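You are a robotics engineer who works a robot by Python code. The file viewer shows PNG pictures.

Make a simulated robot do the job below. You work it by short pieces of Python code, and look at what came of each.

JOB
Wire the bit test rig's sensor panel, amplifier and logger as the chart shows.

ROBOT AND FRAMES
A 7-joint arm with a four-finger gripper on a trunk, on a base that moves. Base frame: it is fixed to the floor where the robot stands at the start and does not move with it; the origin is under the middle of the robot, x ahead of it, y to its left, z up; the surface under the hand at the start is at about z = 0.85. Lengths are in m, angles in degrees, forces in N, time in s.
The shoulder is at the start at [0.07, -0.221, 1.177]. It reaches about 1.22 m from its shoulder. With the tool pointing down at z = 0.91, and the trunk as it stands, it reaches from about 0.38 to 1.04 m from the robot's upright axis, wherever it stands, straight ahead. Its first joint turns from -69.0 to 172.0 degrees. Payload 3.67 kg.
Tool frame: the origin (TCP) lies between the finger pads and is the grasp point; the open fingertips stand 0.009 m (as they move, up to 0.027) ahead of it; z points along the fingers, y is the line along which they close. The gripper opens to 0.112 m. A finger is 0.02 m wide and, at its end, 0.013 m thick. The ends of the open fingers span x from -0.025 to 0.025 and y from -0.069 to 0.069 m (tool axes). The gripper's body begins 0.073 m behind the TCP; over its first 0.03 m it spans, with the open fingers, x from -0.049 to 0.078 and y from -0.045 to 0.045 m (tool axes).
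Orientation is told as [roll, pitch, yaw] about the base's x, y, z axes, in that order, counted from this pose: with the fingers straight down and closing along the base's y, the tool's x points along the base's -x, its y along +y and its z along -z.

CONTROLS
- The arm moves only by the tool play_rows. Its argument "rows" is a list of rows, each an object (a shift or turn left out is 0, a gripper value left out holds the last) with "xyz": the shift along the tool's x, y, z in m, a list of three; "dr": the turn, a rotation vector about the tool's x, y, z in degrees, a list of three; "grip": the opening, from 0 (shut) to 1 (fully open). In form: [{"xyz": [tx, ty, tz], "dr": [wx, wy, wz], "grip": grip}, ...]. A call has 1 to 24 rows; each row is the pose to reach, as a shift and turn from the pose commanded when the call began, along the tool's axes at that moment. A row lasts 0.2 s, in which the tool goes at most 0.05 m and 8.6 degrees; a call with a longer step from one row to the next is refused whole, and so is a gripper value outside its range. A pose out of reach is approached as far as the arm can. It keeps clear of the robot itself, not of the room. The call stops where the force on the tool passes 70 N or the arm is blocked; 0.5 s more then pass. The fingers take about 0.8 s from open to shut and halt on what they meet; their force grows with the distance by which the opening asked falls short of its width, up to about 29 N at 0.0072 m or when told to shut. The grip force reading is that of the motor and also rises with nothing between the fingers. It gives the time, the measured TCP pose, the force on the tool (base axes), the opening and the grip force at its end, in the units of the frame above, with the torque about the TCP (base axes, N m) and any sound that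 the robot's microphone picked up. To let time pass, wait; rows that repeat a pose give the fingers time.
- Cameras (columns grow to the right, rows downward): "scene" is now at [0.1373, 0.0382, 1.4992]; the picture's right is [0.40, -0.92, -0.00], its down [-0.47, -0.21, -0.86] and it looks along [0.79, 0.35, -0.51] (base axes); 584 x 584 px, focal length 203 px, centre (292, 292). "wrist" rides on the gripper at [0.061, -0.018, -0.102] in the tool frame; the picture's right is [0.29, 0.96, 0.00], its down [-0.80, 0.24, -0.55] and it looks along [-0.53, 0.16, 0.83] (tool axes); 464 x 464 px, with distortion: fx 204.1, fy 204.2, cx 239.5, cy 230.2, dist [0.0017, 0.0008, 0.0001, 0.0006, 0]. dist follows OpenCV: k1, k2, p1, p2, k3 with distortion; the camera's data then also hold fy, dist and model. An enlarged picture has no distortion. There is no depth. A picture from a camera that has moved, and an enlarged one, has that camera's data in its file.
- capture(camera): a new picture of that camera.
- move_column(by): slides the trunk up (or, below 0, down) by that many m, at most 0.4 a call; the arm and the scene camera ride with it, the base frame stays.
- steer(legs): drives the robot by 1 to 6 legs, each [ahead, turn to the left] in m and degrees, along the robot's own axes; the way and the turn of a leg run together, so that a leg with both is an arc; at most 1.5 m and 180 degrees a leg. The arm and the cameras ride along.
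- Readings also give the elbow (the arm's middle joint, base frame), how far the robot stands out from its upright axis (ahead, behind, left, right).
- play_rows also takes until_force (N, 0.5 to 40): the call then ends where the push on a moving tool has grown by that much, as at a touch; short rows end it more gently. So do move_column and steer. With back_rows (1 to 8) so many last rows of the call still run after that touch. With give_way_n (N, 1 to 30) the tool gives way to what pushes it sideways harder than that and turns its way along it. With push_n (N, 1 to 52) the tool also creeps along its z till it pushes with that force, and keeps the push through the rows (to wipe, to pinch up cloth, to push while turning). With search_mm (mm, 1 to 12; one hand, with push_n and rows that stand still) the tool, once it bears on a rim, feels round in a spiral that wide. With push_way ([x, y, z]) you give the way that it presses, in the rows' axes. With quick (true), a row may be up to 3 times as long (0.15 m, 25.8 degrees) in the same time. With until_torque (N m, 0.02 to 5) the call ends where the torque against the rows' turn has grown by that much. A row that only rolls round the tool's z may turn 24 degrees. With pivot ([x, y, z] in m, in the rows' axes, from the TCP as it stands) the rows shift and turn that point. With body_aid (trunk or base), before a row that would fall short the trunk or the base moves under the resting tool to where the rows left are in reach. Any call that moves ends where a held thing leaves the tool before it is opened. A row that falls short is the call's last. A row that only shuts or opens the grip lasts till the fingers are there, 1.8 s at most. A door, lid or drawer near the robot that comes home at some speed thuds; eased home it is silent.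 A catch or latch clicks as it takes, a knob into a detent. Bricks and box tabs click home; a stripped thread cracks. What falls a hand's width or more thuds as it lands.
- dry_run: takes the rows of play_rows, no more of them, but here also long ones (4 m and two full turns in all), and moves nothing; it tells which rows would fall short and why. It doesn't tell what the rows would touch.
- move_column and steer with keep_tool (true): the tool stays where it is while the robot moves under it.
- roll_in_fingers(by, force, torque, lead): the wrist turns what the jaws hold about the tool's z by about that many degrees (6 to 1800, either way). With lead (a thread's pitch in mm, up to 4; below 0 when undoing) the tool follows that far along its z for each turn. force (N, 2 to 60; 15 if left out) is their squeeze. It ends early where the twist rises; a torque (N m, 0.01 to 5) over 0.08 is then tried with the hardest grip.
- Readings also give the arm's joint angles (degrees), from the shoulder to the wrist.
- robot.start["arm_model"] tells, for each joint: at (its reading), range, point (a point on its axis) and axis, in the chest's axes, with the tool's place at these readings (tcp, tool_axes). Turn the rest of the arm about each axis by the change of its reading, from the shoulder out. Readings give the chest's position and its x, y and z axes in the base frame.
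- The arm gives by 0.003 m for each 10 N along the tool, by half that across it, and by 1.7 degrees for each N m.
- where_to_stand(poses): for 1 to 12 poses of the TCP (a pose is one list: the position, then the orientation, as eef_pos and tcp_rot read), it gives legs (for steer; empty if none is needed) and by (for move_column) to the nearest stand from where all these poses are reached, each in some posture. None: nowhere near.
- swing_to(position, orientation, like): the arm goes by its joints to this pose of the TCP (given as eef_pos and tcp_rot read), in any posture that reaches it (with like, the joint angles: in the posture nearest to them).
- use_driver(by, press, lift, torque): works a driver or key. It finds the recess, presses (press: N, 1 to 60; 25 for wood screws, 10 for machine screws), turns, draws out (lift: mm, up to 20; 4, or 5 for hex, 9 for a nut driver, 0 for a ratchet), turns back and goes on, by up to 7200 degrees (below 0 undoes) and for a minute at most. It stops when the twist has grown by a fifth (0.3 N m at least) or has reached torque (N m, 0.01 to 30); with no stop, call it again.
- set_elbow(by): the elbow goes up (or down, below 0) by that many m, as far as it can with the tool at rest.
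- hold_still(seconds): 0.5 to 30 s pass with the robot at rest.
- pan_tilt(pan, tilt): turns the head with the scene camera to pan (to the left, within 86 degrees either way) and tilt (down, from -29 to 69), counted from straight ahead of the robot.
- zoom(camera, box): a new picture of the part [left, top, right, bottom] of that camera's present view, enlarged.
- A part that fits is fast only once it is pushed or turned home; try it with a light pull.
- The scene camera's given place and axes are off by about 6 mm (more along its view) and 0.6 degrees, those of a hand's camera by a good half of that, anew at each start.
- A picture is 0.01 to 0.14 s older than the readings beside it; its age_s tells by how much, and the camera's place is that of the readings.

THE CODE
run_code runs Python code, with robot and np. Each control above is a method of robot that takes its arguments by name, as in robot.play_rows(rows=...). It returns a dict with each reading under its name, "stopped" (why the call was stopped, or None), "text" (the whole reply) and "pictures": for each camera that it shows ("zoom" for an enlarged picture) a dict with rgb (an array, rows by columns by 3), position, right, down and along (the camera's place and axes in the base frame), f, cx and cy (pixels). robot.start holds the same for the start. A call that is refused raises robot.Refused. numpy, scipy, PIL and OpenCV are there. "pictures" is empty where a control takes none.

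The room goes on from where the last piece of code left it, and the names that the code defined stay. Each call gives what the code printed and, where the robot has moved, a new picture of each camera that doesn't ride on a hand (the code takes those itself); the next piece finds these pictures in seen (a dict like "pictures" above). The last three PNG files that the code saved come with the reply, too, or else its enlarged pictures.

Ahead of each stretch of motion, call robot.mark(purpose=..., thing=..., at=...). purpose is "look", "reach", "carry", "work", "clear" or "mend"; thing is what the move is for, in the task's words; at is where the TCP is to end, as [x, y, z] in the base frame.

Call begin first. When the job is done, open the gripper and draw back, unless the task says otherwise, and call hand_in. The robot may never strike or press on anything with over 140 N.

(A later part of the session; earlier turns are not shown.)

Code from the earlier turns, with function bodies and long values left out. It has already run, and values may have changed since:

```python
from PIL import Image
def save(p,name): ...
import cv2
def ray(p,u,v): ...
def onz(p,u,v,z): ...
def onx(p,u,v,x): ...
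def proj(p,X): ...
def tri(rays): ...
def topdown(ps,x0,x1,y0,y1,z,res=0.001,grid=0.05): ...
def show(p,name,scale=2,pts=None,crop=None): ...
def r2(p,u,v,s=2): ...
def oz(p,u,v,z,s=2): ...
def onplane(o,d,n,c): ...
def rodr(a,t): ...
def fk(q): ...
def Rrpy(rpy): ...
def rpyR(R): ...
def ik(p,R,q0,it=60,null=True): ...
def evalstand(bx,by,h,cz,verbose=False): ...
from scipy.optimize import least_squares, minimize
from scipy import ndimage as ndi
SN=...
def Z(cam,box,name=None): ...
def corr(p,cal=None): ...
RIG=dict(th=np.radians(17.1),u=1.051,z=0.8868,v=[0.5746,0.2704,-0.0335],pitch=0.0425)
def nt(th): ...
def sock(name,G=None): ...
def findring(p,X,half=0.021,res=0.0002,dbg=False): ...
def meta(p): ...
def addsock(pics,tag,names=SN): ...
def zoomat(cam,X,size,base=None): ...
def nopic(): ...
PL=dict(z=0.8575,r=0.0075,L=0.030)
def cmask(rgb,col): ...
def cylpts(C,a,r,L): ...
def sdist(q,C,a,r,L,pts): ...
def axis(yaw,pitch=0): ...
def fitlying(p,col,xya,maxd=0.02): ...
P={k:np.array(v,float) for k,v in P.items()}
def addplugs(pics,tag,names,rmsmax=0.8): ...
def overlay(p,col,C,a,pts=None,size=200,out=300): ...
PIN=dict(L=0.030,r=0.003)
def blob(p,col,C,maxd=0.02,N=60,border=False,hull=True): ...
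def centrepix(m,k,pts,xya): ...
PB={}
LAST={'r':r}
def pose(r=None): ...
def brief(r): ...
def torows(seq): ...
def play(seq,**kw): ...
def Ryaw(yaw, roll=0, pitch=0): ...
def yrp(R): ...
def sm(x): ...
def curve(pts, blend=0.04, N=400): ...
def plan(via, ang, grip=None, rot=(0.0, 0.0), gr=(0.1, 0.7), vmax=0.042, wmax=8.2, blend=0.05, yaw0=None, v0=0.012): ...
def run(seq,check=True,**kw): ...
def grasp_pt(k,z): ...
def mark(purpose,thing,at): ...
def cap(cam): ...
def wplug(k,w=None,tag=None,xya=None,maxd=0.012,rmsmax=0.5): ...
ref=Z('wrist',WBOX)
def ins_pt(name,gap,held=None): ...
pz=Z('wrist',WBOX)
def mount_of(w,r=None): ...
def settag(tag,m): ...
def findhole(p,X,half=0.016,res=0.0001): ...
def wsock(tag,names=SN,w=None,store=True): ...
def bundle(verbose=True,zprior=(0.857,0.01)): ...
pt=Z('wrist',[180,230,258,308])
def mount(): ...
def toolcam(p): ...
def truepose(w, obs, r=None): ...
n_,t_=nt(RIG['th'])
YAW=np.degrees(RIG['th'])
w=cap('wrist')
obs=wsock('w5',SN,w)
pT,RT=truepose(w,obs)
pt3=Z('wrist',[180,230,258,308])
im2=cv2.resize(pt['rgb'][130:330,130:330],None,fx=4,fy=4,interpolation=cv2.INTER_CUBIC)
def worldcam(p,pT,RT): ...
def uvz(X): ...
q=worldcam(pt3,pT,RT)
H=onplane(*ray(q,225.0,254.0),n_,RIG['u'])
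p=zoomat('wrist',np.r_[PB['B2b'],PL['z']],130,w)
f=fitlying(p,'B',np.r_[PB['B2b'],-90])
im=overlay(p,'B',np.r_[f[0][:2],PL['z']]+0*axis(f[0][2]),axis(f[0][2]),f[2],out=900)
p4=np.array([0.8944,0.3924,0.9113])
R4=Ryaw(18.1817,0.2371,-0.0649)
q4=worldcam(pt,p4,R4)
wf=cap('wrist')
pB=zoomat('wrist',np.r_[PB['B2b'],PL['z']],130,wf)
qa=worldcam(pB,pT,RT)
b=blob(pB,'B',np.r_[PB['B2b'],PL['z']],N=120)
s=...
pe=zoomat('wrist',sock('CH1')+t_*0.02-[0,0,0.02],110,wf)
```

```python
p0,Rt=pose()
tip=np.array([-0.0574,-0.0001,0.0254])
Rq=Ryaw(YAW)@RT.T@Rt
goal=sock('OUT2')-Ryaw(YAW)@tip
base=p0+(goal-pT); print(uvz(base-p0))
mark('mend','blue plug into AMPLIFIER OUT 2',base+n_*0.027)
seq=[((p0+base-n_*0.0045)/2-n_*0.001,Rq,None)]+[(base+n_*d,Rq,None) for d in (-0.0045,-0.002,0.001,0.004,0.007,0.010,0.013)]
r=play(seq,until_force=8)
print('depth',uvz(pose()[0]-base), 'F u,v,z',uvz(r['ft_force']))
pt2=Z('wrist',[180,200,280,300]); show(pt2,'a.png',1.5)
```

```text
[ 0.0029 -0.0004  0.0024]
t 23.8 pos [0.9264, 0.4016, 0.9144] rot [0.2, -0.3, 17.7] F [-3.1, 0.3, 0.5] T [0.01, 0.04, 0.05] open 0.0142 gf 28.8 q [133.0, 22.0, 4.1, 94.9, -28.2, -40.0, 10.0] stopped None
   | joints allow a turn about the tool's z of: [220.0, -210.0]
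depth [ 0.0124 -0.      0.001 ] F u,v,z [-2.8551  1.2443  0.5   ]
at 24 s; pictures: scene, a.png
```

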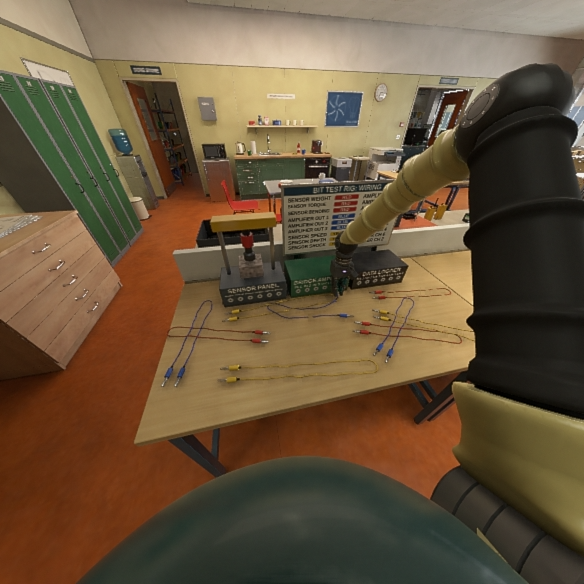

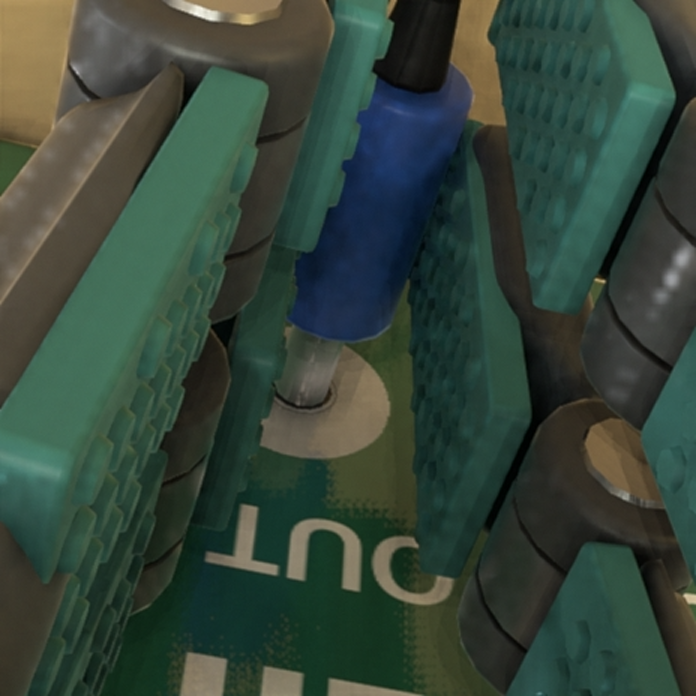

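```python
w=cap('wrist'); obs=wsock('w6',SN,w); settag('w6',mount_of(w)); pT,RT=truepose(w,obs); print('true',uvz(pT-sock('OUT2')),yrp(RT))
p0,Rt=pose()
mark('work','blue plug into AMPLIFIER OUT 2',p0+n_*0.015)
seq=[(p0+n_*d,Rt,None) for d in (0.003,0.006,0.009,0.012,0.014,0.016,0.018,0.020)]
r=play(seq,until_force=12)
print('depth',uvz(pose()[0]-base), 'F u,v,z',uvz(r['ft_force']))
w=cap('wrist'); obs=wsock('w7',SN,w); settag('w7',mount_of(w)); pT,RT=truepose(w,obs); print('true',uvz(pT-sock('OUT2')),yrp(RT))
pt2=Z('wrist',[180,200,280,300]); show(pt2,'a.png',1.5)
s=zoomat('scene',sock('OUT2'),98); Image.fromarray(cv2.resize(s['rgb'][200:420,200:420],None,fx=3,fy=3,interpolation=cv2.INTER_CUBIC)).save('b.png')
```

```text
IN1 ring r11.0 dv-0.4 dz0.1 | IN2 ring r11.1 dv-0.4 dz0.0 | CH1 ring r11.1 dv-0.2 dz-0.3
true [-0.0452  0.0005  0.026 ] [17.7141  0.1574 -0.3677]
t 25.8 pos [0.9393, 0.406, 0.9142] rot [0.2, -0.2, 17.8] F [-3.1, -0.3, 0.9] T [0.0, 0.01, 0.04] open 0.0142 gf 27.9 q [131.9, 21.8, 4.7, 92.5, -27.6, -41.4, 9.3] stopped stopped in row 8: the force on the tool changed by as much as was asked; the commanded pose now lies on the row's line, as far along as the tool got
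   | joints allow a turn about the tool's z of: [220.0, -200.0]
   | heard: snap
   | stopped in row 8: the force on the tool changed by as much as was asked; the commanded pose now lies on the row's line, as far along as the tool got
depth [0.0261 0.0001 0.0008] F u,v,z [-3.0407  0.6738  0.9   ]
IN1 ring r11.1 dv0.6 dz0.5 | IN2 ring r11.2 dv0.4 dz0.4 | OUT3 hole r3.9 dv-0.6 dz-0.7 | CH1 ring r11.2 dv-1.5 dz-0.5
true [-0.031   0.0003  0.0262] [17.7895  0.1655 -0.2011]
at 26 s; pictures: scene, a.png, b.png
```

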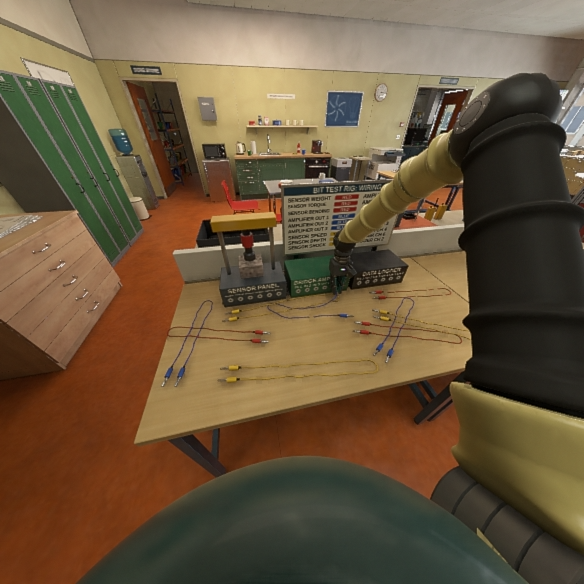

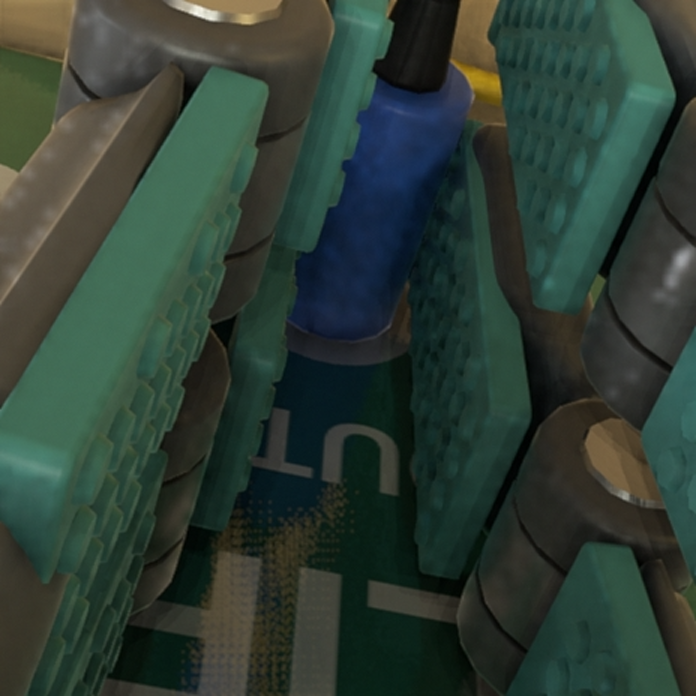

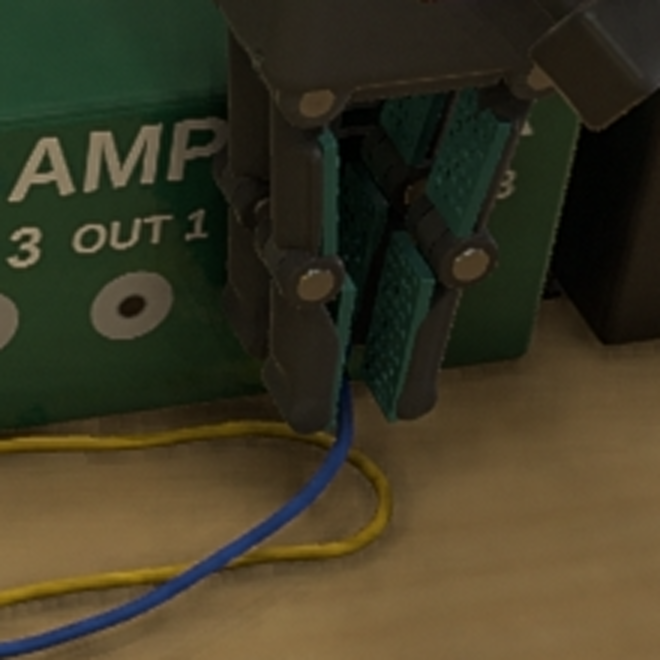

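```python
bundle()
pT,RT=truepose(w,obs); print('true',uvz(pT-sock('OUT2')),yrp(RT))
TB=[186,186,286,286]
ref1=Z('wrist',TB)
front=RT.T@(sock('OUT2')-pT); ax=RT.T@n_; print(front,ax)
def drawplug(p,front,ax,r_=0.0072,L_=0.030,s=2,gain=1.4):
    q=toolcam(p); im=cv2.resize(np.clip(p['rgb']*gain,0,255).astype(np.uint8),None,fx=s,fy=s,interpolation=cv2.INTER_CUBIC)
    sph=np.array([[np.cos(a)*np.cos(b),np.sin(a)*np.cos(b),np.sin(b)] for a in np.linspace(0,6.28,30) for b in np.linspace(-1.57,1.57,15)])*0.0029+front+ax*0.0271
    for pts in (cylpts(front-ax*L_/2,ax,r_,L_),np.vstack([cylpts(front+ax*0.0135,ax,0.0029,0.027),sph])):
        h=cv2.convexHull((((proj(q,pts)+.5)*s-.5)*16).astype(np.int32)); cv2.polylines(im,[h],True,(0,255,0),1,cv2.LINE_AA,4)
    return im
Image.fromarray(np.hstack([drawplug(ref1,front,ax),drawplug(pz,front,ax)])).save('a.png')
```

```text
rms sock 0.05 plug 0.3 finger [ 0.02 -0.06]
scene [-3.5 -1.   8.6] [-0.02 -0.46 -0.65] sd [1.2 1.7 1.4] [0.11 0.1  0.09]
wrist [ 0.8 -2.9 -0.9] [ 0.09 -0.2   0.22] sd [0.4 0.5 1. ] [0.1  0.07 0.08]
th 18.02 u,z,v,pitch,plugz [ 1.0495  0.8885  0.5636  0.2635 -0.0366  0.042   0.8573] sd [0.5 1.1 1.6 1.5 1.5 0.1 1.1]
true [-0.031   0.0002  0.0263] [17.7652  0.1821 -0.2029]
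[-0.0309 -0.0002  0.0264] [-1.      0.0045  0.0036]
at 26 s; pictures: a.png
```

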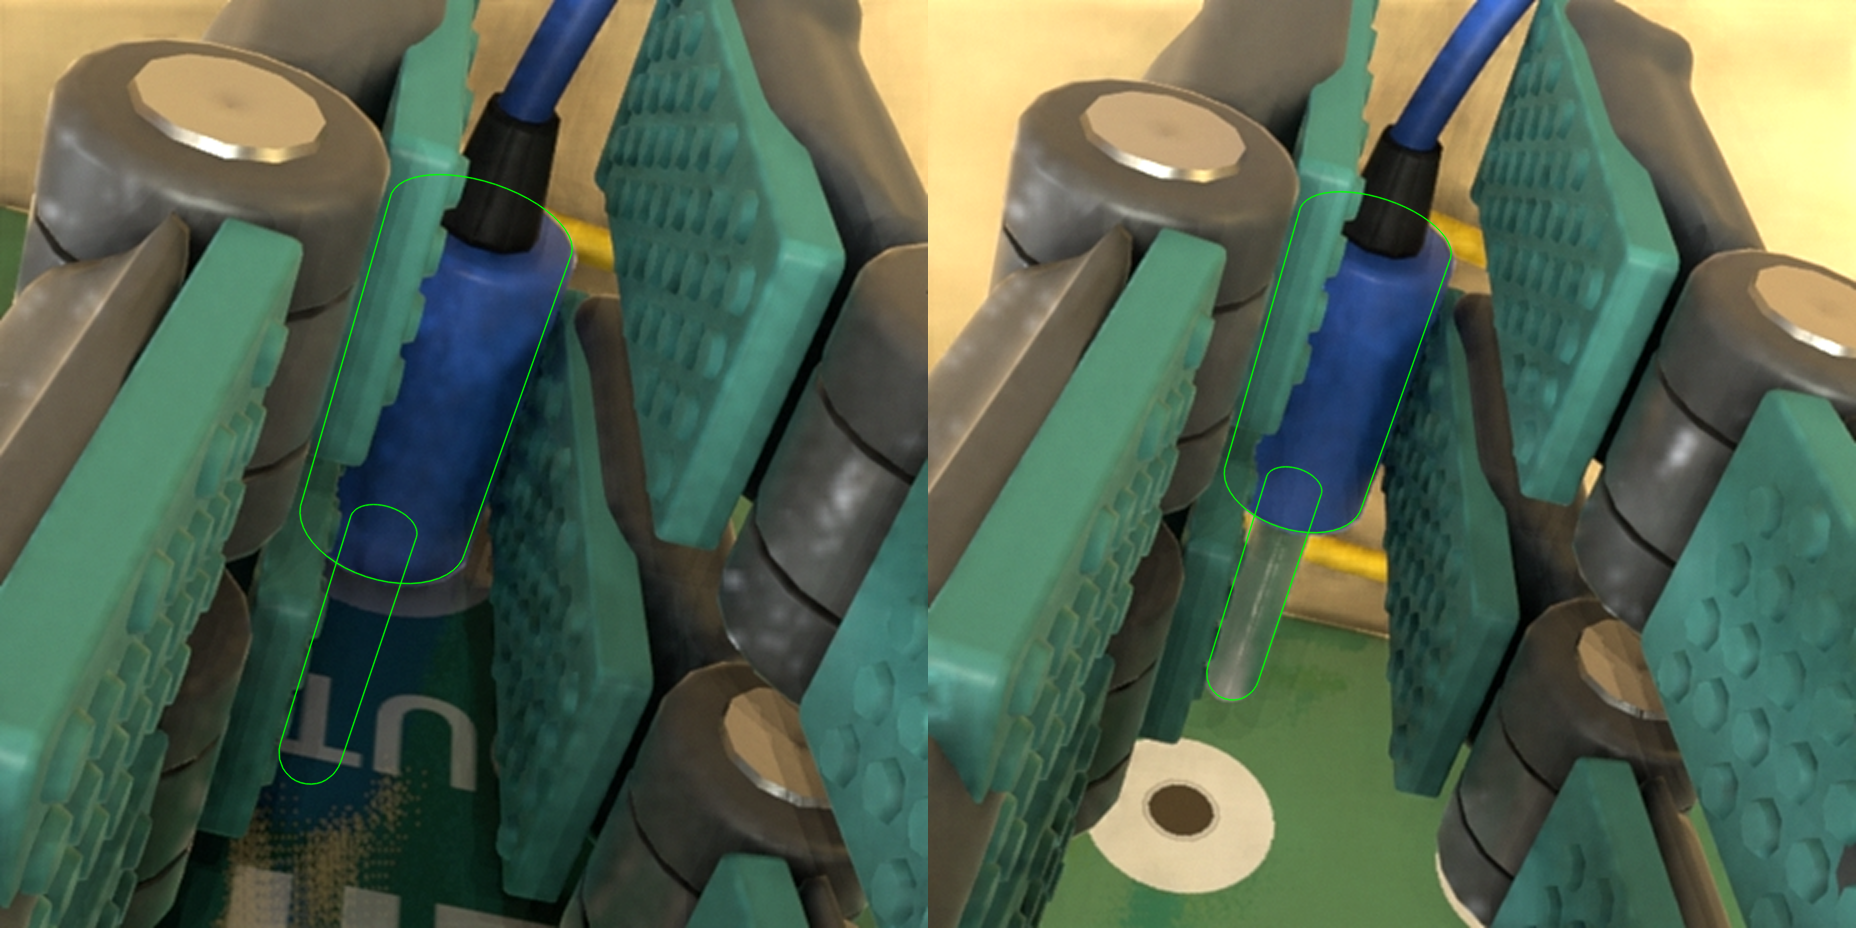

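```python
PL.update(r=0.0072,z=0.8555); PIN['r']=0.0029
n_,t_=nt(RIG['th']); YAW=np.degrees(RIG['th']); UP=np.array([0,0,1.])
def W(u,v,z): return n_*u+t_*v+UP*z
OPEN=0.027; OFF=0.0165
f=fitlying(pB,'B',np.r_[PB['B2b'],-90]); P['B2b']=f[0]; print(f[:2])
p0,Rt=pose()
mark('clear','blue plug in AMPLIFIER OUT 2',p0-n_*0.03+UP*0.03)
r=robot.play_rows(rows=[{'grip':OPEN/0.112}]); LAST['r']=r; brief(r)
ZG=0.8775
g=grasp_pt('B2b',ZG); p0,Rt=pose()
mark('reach','blue lead, second plug',g)
seq=plan([p0+UP*0.025-n_*0.012,g+UP*0.055+n_*0.03,g+UP*0.03],[P['B2b'][2]],rot=(0.04,0.005),blend=0.03); print(len(seq))
r=run(seq,check=False)
w=cap('wrist'); show(w,'a.png',1.5)
s=zoomat('scene',sock('OUT2'),98); show(s,'b.png',1.5)
```

```text
(array([  0.8143,   0.3768, -89.5067]), 0.2738370893005797)
t 26.6 pos [0.9408, 0.4072, 0.914] rot [0.2, -0.6, 17.9] F [0.7, -0.4, 0.4] T [0.01, -0.01, 0.02] open 0.0263 gf 0.1 q [132.0, 21.7, 4.6, 92.7, -27.7, -40.8, 9.4] stopped None
   | mean force: [-1.11, 0.01, 0.15]
   | joints allow a turn about the tool's z of: [220.0, -200.0]
16
t 30.2 pos [0.8138, 0.3926, 0.9054] rot [-0.2, 0.0, -89.8] F [-0.7, -0.1, 0.6] T [0.01, -0.02, -0.01] open 0.0263 gf 0.1 q [137.8, 2.3, -13.4, 112.1, 15.8, -27.3, 83.3] stopped None
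   | joints allow a turn about the tool's z of: [120.0, -320.0]
at 30 s; pictures: scene, a.png, b.png
```

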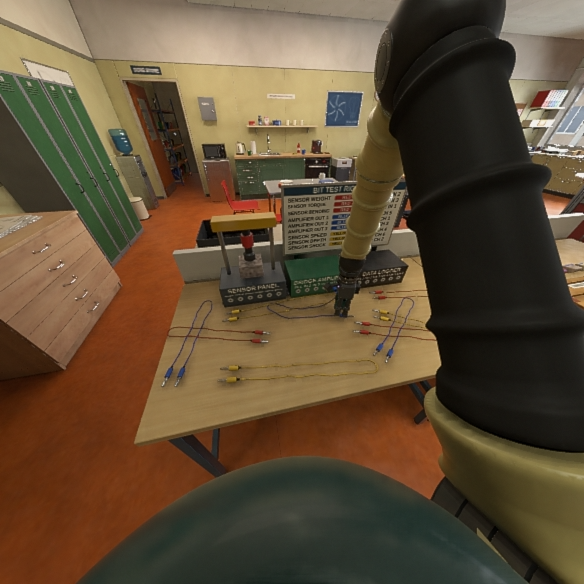

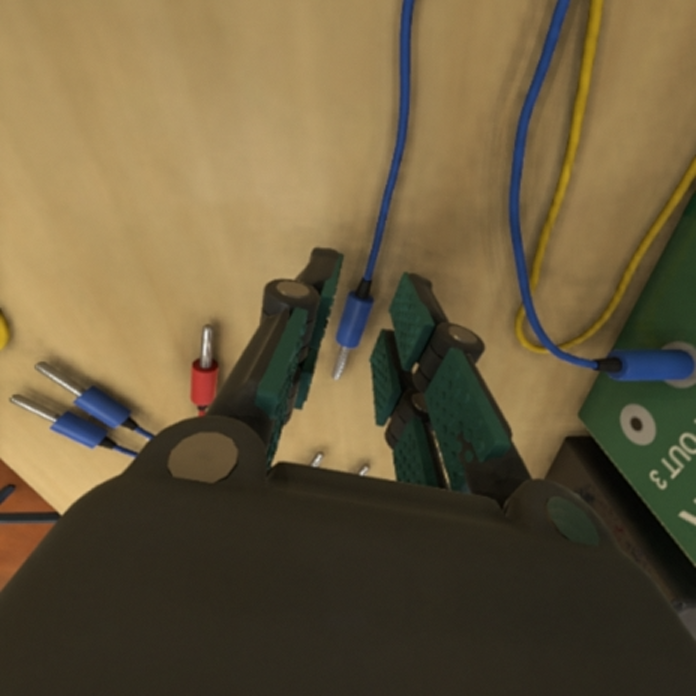

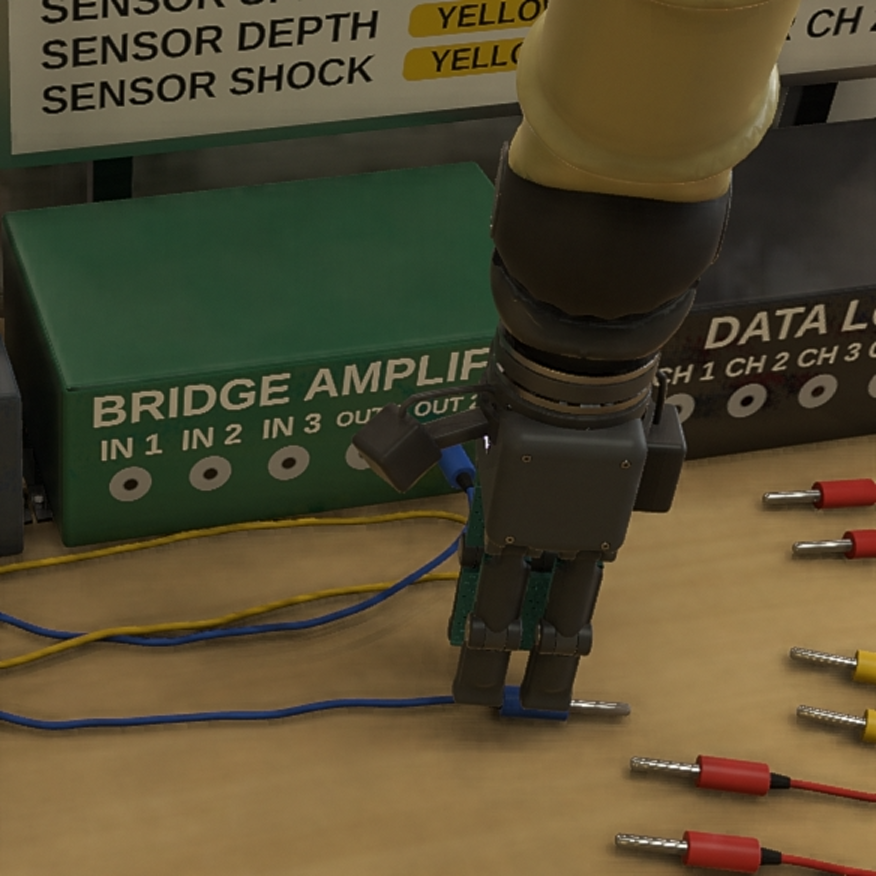

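```python
obs=wsock('w8',SN,w); settag('w8',mount_of(w)); pT,RT=truepose(w,obs); print(pT,yrp(RT))
f,pC=wplug('B2b',w)
qa=worldcam(pB,np.array([0.9109,0.3971,0.9114]),Ryaw(18.1786,-0.1611,0.8424)); qb=worldcam(pC,pT,RT)
ba=blob(pB,'B',np.r_[PB['B2b'],PL['z']],N=120); bb=blob(pC,'B',np.r_[PB['B2b'],PL['z']],N=120)
s=least_squares(lambda x: np.r_[sdist(qa,x[:3]/1000,axis(x[3],x[4]),x[5]/1000,x[6]/1000,ba[0]),sdist(qb,x[:3]/1000,axis(x[3],x[4]),x[5]/1000,x[6]/1000,bb[0])],[814,377,857,-90,0,7.2,30],loss='soft_l1',f_scale=0.15); print(s.x,np.sqrt(np.mean(s.fun**2)))
Image.fromarray(np.hstack([cv2.resize(x['rgb'],None,fx=2,fy=2,interpolation=cv2.INTER_CUBIC) for x in (pB,pC)])).save('a.png')
```

```text
OUT3 ring r11.2 dv-0.8 dz-1.4
[0.8136 0.3931 0.9064] [-89.8393  -0.0718  -0.1786]
B2b [  0.8145   0.3754 -89.7462] rms 0.45
[815.7586 376.1407 857.6235 -89.4177   1.9552   7.2043  29.1427] 0.3230446997434085
at 30 s; pictures: a.png
```

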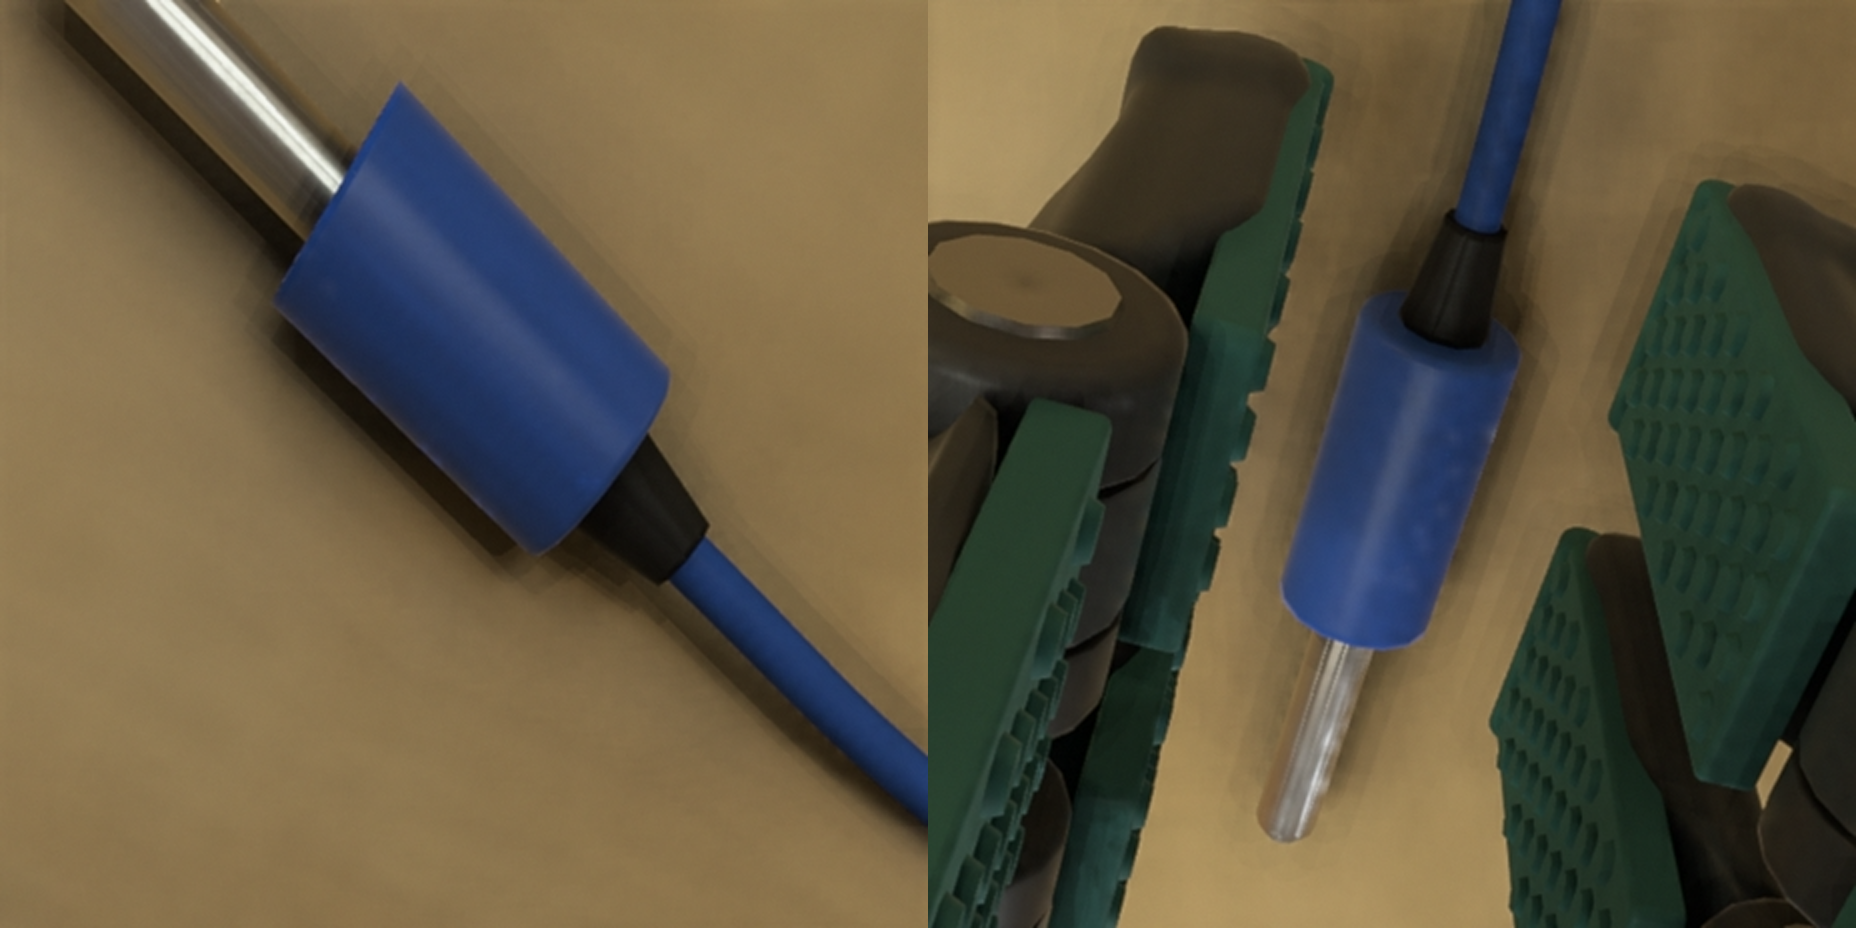

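```python
for a,b in [((688,555),(549,222)),((606,467),(511,331)),((338,192),(428,602))]:
    print(tri([r2(qa,*a),r2(qb,*b)]))
```

```text
(array([0.8155, 0.4018, 0.8569]), [0.00024518088292680616, 0.000245180882926824])
(array([0.8153, 0.3914, 0.8571]), [0.0001880303337765594, 0.0001880303337765185])
(array([0.8156, 0.3619, 0.8567]), [0.000529886295246632, 0.0005298862952466003])
at 30 s; pictures: none, as the robot has not moved
```

```python
pS=zoomat('wrist',sock('OUT2')-n_*0.02,100,w); qS=worldcam(pS,pT,RT)
def drawworld(p,q,front,ax,r_=0.0072,L_=0.030,s=2,gain=1.3,ring=None):
    im=cv2.resize(np.clip(p['rgb']*gain,0,255).astype(np.uint8),None,fx=s,fy=s,interpolation=cv2.INTER_CUBIC)
    sets=[cylpts(front-ax*L_/2,ax,r_,L_)]
    if ring is not None: sets.append(cylpts(ring,n_,0.0112,0.00001))
    for pts in sets:
        h=cv2.convexHull((((proj(q,pts)+.5)*s-.5)*16).astype(np.int32)); cv2.polylines(im,[h],True,(0,255,0),1,cv2.LINE_AA,4)
    return im
Image.fromarray(drawworld(pS,qS,sock('OUT2'),n_,ring=sock('OUT2'),s=2)).save('a.png')
```

```text
at 30 s; pictures: a.png
```

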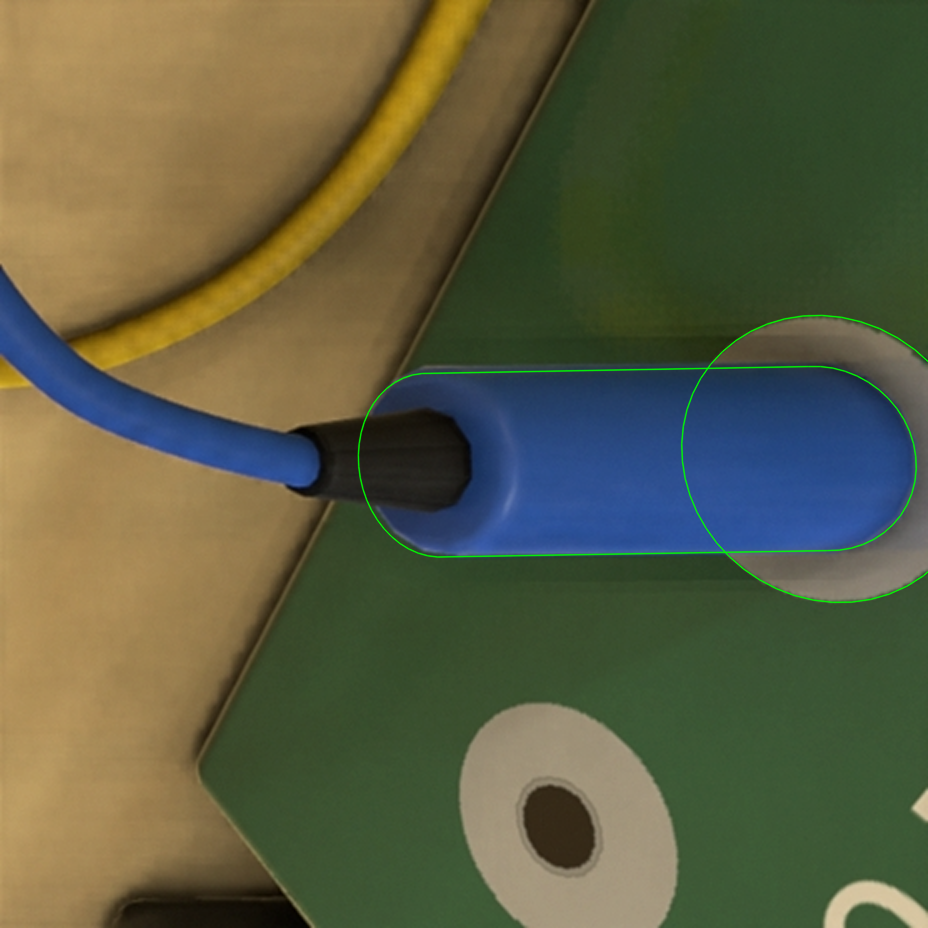

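```python
PL.update(z=0.8563,r=0.0073); ZG=0.8785
def locate(k,w=None,obs=None,maxd=0.012):
    # lying plug from the hand camera, in the frame of the TCP reading
    w=w or cap('wrist'); p0,Rt=pose(); xya=P[k]; X=np.r_[xya[:2],PL['z']]
    q=corr(w); zc=(X-q['position'])@q['along']
    p=zoomat('wrist',X+axis(xya[2])*0.008,max(78,0.085*204/zc),w)
    b=blob(p,k[0],X,maxd,N=80,hull=False)
    if b is None: print(k,'not found'); return None,p
    q=worldcam(p,p0,Rt); C=onz(q,*b[1],PL['z'])
    s=least_squares(lambda x: sdist(q,np.array([x[0]/1000,x[1]/1000,PL['z']]),axis(x[2]),PL['r'],PL['L'],b[0]),[C[0]*1000,C[1]*1000,xya[2]],loss='cauchy',f_scale=0.25)
    out=np.array([s.x[0]/1000,s.x[1]/1000,s.x[2]]); print(k,out,'shift mm',np.round((out-xya)[:2]*1000,1),'dyaw',round(out[2]-xya[2],1),'median res',round(np.median(np.abs(s.fun)),2))
    p['ov']=drawworld(p,q,np.r_[out[:2],PL['z']]+axis(out[2])*0.015,axis(out[2]),r_=PL['r'],s=1,gain=1.1)
    return out,p
out,p=locate('B2b',w); P['B2b']=out
g=grasp_pt('B2b',ZG)
seq=plan([g+[0,0,0.014],g],[out[2]],rot=(0,0.01),vmax=0.02,v0=0.006); print(len(seq))
r=run(seq,check=False)
out2,p2=locate('B2b'); p0,Rt=pose(); print('in tool',Rt.T@(np.r_[out2[:2],PL['z']]-p0))
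Image.fromarray(np.hstack([p['ov'],p2['ov']])).save('a.png')
```

```text
B2b [  0.8159   0.3755 -89.6363] shift mm [ 1.6 -1.3] dyaw -0.1 median res 0.24
3
t 31.2 pos [0.8156, 0.391, 0.8793] rot [0.3, -0.1, -89.7] F [-0.6, 0.8, -0.5] T [-0.01, -0.04, -0.01] open 0.0263 gf 0.1 q [135.3, 3.2, -12.9, 111.6, 16.2, -24.6, 82.6] stopped None
   | joints allow a turn about the tool's z of: [120.0, -320.0]
B2b [  0.8154   0.374  -89.7734] shift mm [-0.6 -1.5] dyaw -0.1 median res 0.43
in tool [-0.017  -0.0004  0.023 ]
at 31 s; pictures: scene, a.png
```

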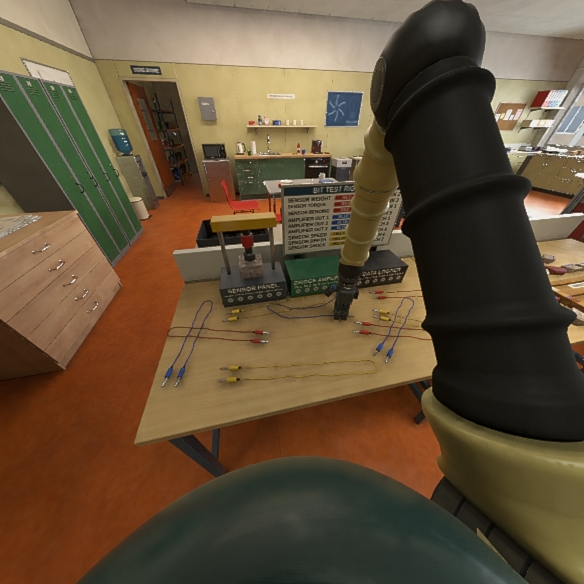

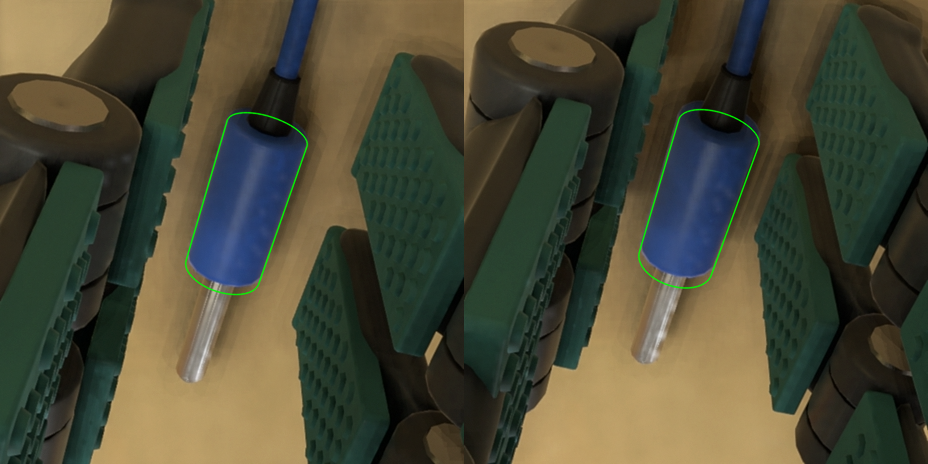

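```python
def profile(p,y=0.0005,z=0.025,x0=0.016,x1=-0.072,res=0.0001,wid=0.0012):
    q=toolcam(p); xs=np.arange(x0,x1,-res); ys=np.linspace(-wid,wid,7)+y
    G=np.stack([np.repeat(xs[:,None],7,1),np.repeat(ys[None],len(xs),0),np.full((len(xs),7),z)],-1)
    uv=proj(q,G).astype(np.float32); im=cv2.remap(p['rgb'].astype(np.float32),uv[...,0],uv[...,1],cv2.INTER_LINEAR)
    return xs,im.mean(1)
def chroma(c,col):
    R,G,B=c[...,0],c[...,1],c[...,2]
    return {'R':R-(G+B)/2,'B':B-(R+G)/2,'Y':(R+G)/2-B}[col]
def edges(p,col,y=0.0005):
    xs,c=profile(p,y); ch=ndi.gaussian_filter1d(chroma(c,col),1.5)
    mid=np.argmin(abs(xs+0.02)); 
    def cross(rng,sgn):
        d=np.gradient(ndi.gaussian_filter1d(ch,3))*sgn; idx=np.where((xs<rng[0])&(xs>rng[1]))[0]; i=idx[np.argmax(d[idx])]
        a,b=ch[i-9:i-5].mean(),ch[i+5:i+9].mean(); seg=(ch[i-7:i+8]-a)/(b-a)
        j=np.where((seg[:-1]<0.5)&(seg[1:]>=0.5))[0]; j=j[np.argmin(abs(j-7))]
        return xs[i-7+j]-0.0001*(0.5-seg[j])/(seg[j+1]-seg[j])
    return cross((0.004,-0.012),1),cross((-0.028,-0.047),-1)
mark('reach','blue lead, second plug',pose()[0])
r=robot.play_rows(rows=[{'grip':0.0}]); LAST['r']=r; brief(r)
w=cap('wrist'); print(mount_of(w)[0]); ref2=Z('wrist',TB)
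for nm,pp in (('ref',ref),('pz',pz),('ref1',ref1),('ref2',ref2),('p2',p2)): print(nm,np.round(np.array(edges(pp,'B'))*1000,2))
def strip(p):
    q=toolcam(p); xs=np.arange(0.016,-0.072,-0.0001); ys=np.arange(-0.009,0.009,0.0001)
    G=np.stack([np.repeat(xs[None],len(ys),0),np.repeat(ys[:,None],len(xs),1),np.full((len(ys),len(xs)),0.025)],-1); uv=proj(q,G).astype(np.float32)
    im=cv2.remap(p['rgb'],uv[...,0],uv[...,1],cv2.INTER_CUBIC); im=np.clip(im*1.5,0,255).astype(np.uint8)
    for x in np.arange(0.01,-0.071,-0.005):
        c=int(round((0.016-x)/0.0001)); cv2.line(im,(c,168),(c,180),(255,255,255),1)
        if round(x*1000)%10==0: cv2.putText(im,'%d'%round(x*1000),(c-10,164),0,0.4,(255,255,255),1)
    return im
Image.fromarray(np.vstack([strip(x) for x in (ref,pz,ref1,p2,ref2)])).save('a.png')
```

```text
t 31.9 pos [0.8161, 0.3923, 0.8799] rot [0.3, -0.1, -89.7] F [0.3, 0.2, -0.7] T [-0.02, 0.0, 0.01] open 0.0145 gf 28.9 q [135.4, 3.1, -12.9, 111.6, 16.2, -24.6, 82.7] stopped None
   | mean force: [0.16, 0.11, 0.08]
   | joints allow a turn about the tool's z of: [120.0, -320.0]
[ 0.0607 -0.0208 -0.1016]
ref [ -2.37 -35.78]
pz [ -2.38 -35.7 ]
ref1 [ -2.34 -35.56]
ref2 [ -2.99 -36.77]
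p2 [ -2.82 -36.77]
at 32 s; pictures: scene, a.png
```

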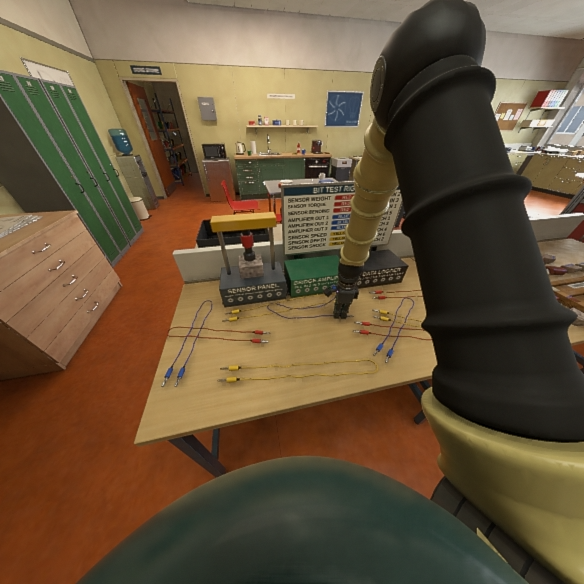

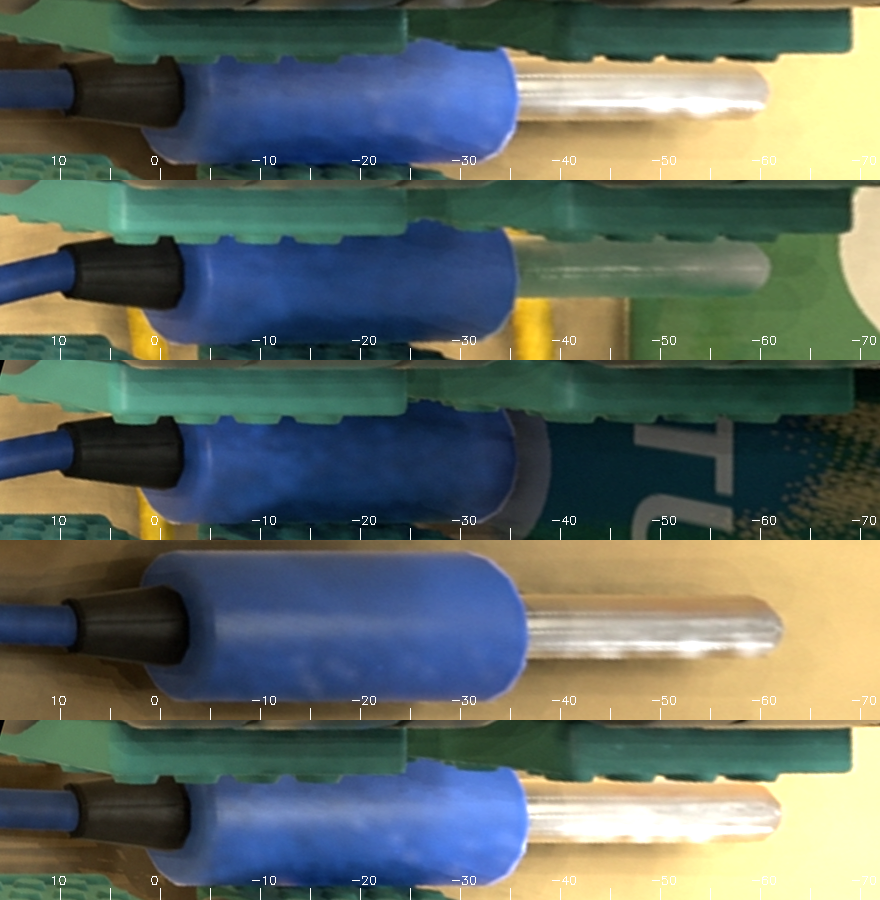

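```python
BIAS=np.array([-0.0008,0.0003,0.0004])   # true frame minus TCP reading
H={}
def held(col,zprior=None,wprior=0.5):
    p=Z('wrist',TB); e=np.array(edges(p,col))*1000; span=e[0]-e[1]
    # the span also depends a little on nothing but the height in the fingers
    zi=26.0-(span-33.35)/0.31
    if zprior is not None: H['zprior']=zprior
    z=wprior*H['zprior']*1000+(1-wprior)*zi
    x=-30.9+(e[1]+35.7)+0.77*(26.0-z)
    H.update(x=x/1000,z=z/1000,p=p,e=e,col=col); print('held: edges',np.round(e,2),'z picture %.1f prior %.1f -> z %.1f front %.1f'%(zi,H['zprior']*1000,z,x)); return p
def tipvec(): return np.array([H['x']-0.030,H.get('y',-0.0002),H['z']])
def preins(name,gap): return sock(name)-Ryaw(YAW)@tipvec()-n_*gap-BIAS
VN=[8]
def measure(name,store=True):
    VN[0]+=1; tag='w%d'%VN[0]; w=cap('wrist'); obs=wsock(tag,[s for s in SN if s not in DONE],w,store); settag(tag,mount_of(w))
    pT,RT=truepose(w,obs); e=uvz(sock(name)-(pT+RT@tipvec()))*1000
    print('true-reading',np.round((pT-pose()[0])*1000,1),'yaw,roll,pitch',np.round(yrp(RT),2),'tip to hole u,v,z',np.round(e,1),'target seen',name in [o[2] for o in obs])
    H.update(pT=pT,RT=RT,w=w); return e
def insert(name,thing,force=12):
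    p0,Rt=pose(); pT,RT=H['pT'],H['RT']
    Rq=Ryaw(YAW)@RT.T@Rt
    base=p0+(sock(name)-Ryaw(YAW)@tipvec()-pT)      # tip's end in the face
    gap=(base-p0)@n_
    mark('work',thing,base+n_*0.030)
    ds=[d for d in (-0.016,-0.011,-0.006,-0.002) if d>-gap+0.0025]+[0.001,0.004,0.008,0.013,0.018,0.023,0.026,0.029,0.031,0.033,0.035,0.037]
    r=play([(base+n_*d,Rq,None) for d in ds],until_force=force)
    depth=(pose()[0]-base)@n_; print('depth %.1f'%(depth*1000),'F u,v,z',np.round(uvz(r['ft_force']),1))
    p=Z('wrist',TB); H['pin']=p
    ok='snap' in r['text'] and depth>0.0275
    return ok
DONE=['OUT2']
held('B',0.8796-0.8550)
p0,Rt=pose(); tgt=preins('CH1',0.010)
mark('carry','blue lead to LOGGER CH 1',tgt+n_*0.04)
seq=plan([p0+UP*0.045,tgt-n_*0.045+UP*0.008,tgt],[YAW],rot=(0.02,0.02),blend=0.035); print(len(seq))
r=run(seq,check=False)
pp=held('B'); measure('CH1')
show(H['w'],'a.png',1.3); Image.fromarray(strip(pp)).save('b.png')
```

```text
held: edges [ -2.98 -36.77] z picture 24.6 prior 24.6 -> z 24.6 front -30.9
16
t 35.6 pos [0.9441, 0.2675, 0.9138] rot [0.0, 0.0, 18.0] F [0.4, -0.3, -0.1] T [0.01, -0.02, -0.05] open 0.0147 gf 28.4 q [135.4, 31.2, -1.6, 92.4, -31.2, -42.6, 0.9] stopped None
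   | joints allow a turn about the tool's z of: [240.0, -190.0]
held: edges [ -2.99 -36.7 ] z picture 24.8 prior 24.6 -> z 24.7 front -30.9
IN2 ring r11.2 dv1.3 dz-0.4 | IN3 ring r11.2 dv1.2 dz-0.3 | OUT1 ring r11.2 dv1.1 dz-0.3 | CH1 hole r3.8 dv0.3 dz-0.7 | CH3 ring r11.2 dv-0.2 dz-0.4 | CH4 ring r11.2 dv-0.5 dz-0.3
true-reading [-2.2  0.   0.7] yaw,roll,pitch [18.03  0.05  0.06] tip to hole u,v,z [10.2  0.5 -1.2] target seen True
at 36 s; pictures: scene, a.png, b.png
```

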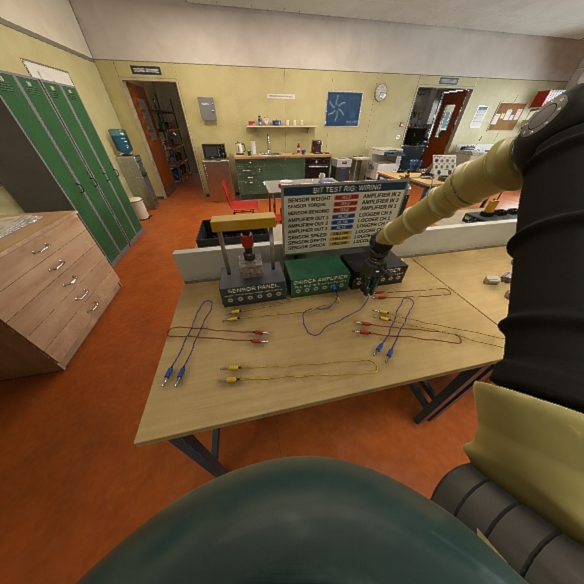

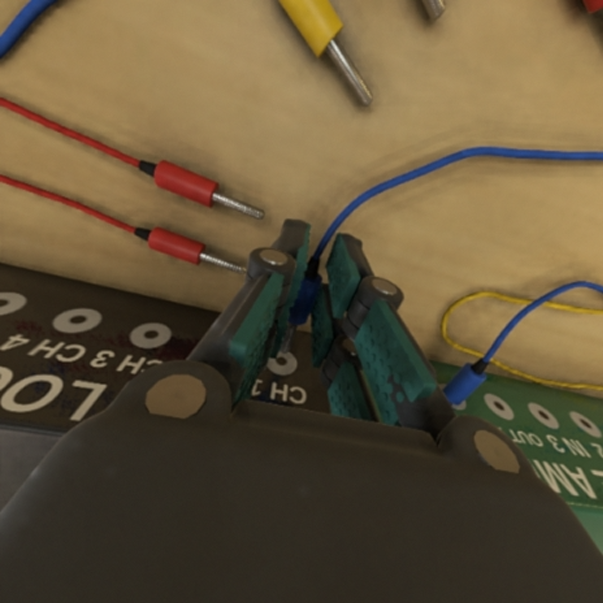

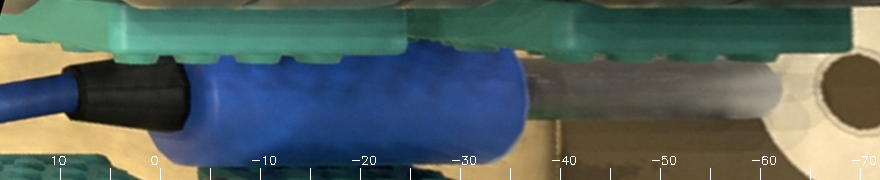

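```python
ok=insert('CH1','blue plug into LOGGER CH 1'); print(ok)
Image.fromarray(strip(H['pin'])).save('a.png')
```

```text
t 38.1 pos [0.9749, 0.2796, 0.9129] rot [-0.1, -0.3, 17.8] F [3.2, -1.6, 2.1] T [-0.02, -0.21, -0.11] open 0.0144 gf 28.9 q [132.4, 31.0, 1.0, 87.4, -30.7, -44.8, 0.7] stopped stopped in row 10: the force on the tool changed by as much as was asked; the commanded pose now lies on the row's line, as far along as the tool got
   | joints allow a turn about the tool's z of: [230.0, -190.0]
   | stopped in row 10: the force on the tool changed by as much as was asked; the commanded pose now lies on the row's line, as far along as the tool got
depth 22.9 F u,v,z [ 2.5 -2.5  2.1]
False
at 38 s; pictures: scene, a.png
```

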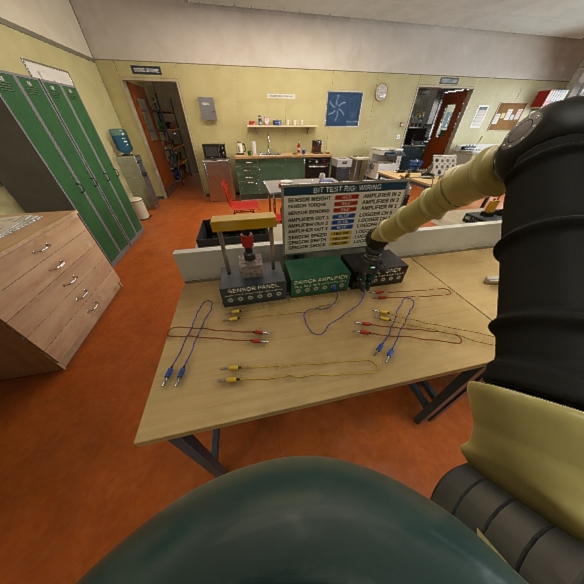

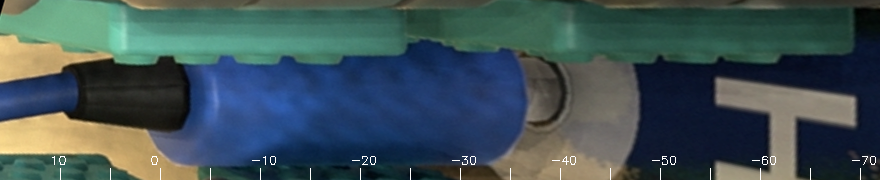

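```python
def finish(name,thing,force=16):
    e=measure(name,store=False); p0,Rt=pose(); F=uvz(LAST['r']['ft_force'])
    left=e[0]/1000+0.030
    side=t_*np.clip(F[1]*0.0002,-0.0007,0.0007)+UP*np.clip(F[2]*0.0003,-0.0008,0.0008)
    mark('work',thing,p0+n_*left)
    ds=list(np.arange(0.0025,left+0.0071,0.0022))
    r=play([(p0+side+n_*d,Rt,None) for d in ds],until_force=force)
    print('went %.1f of %.1f'%((pose()[0]-p0)@n_*1000,left*1000),'F u,v,z',np.round(uvz(r['ft_force']),1))
    H['pin']=Z('wrist',TB); return 'snap' in r['text']
print(finish('CH1','blue plug into LOGGER CH 1'))
measure('CH1'); print(np.array(edges(H['pin'],'B'))*1000)
Image.fromarray(strip(H['pin'])).save('a.png')
```

```text
IN3 ring r11.1 dv-0.7 dz-1.0 | OUT1 ring r11.1 dv-0.6 dz-0.9 | CH3 ring r11.1 dv-1.1 dz-0.9 | CH4 ring r11.2 dv-1.2 dz-0.8
true-reading [-1.8 -1.1  0.3] yaw,roll,pitch [17.87 -0.05 -0.38] tip to hole u,v,z [-23.1  -0.1  -0.4] target seen False
t 39.7 pos [0.9812, 0.282, 0.9133] rot [0.1, 0.6, 18.0] F [-12.3, -2.7, 2.8] T [-0.01, 0.09, -0.01] open 0.0144 gf 29.2 q [131.1, 30.8, 1.9, 85.2, -29.9, -46.8, -0.2] stopped None
   | joints allow a turn about the tool's z of: [230.0, -190.0]
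   | heard: snap
went 6.7 of 6.9 F u,v,z [-12.5   1.2   2.8]
True
IN3 ring r11.1 dv0.4 dz1.0 | OUT1 ring r11.1 dv0.4 dz1.0 | OUT3 hole r3.9 dv0.9 dz0.5 | CH2 hole r3.8 dv0.3 dz0.4 | CH3 ring r11.1 dv0.3 dz0.9 | CH4 ring r11.1 dv0.5 dz0.9
true-reading [-0.9 -1.7  0.6] yaw,roll,pitch [18.08  0.17  0.59] tip to hole u,v,z [-30.1   0.1  -0.1] target seen False
[ -2.9214 -36.5916]
at 40 s; pictures: scene, a.png
```

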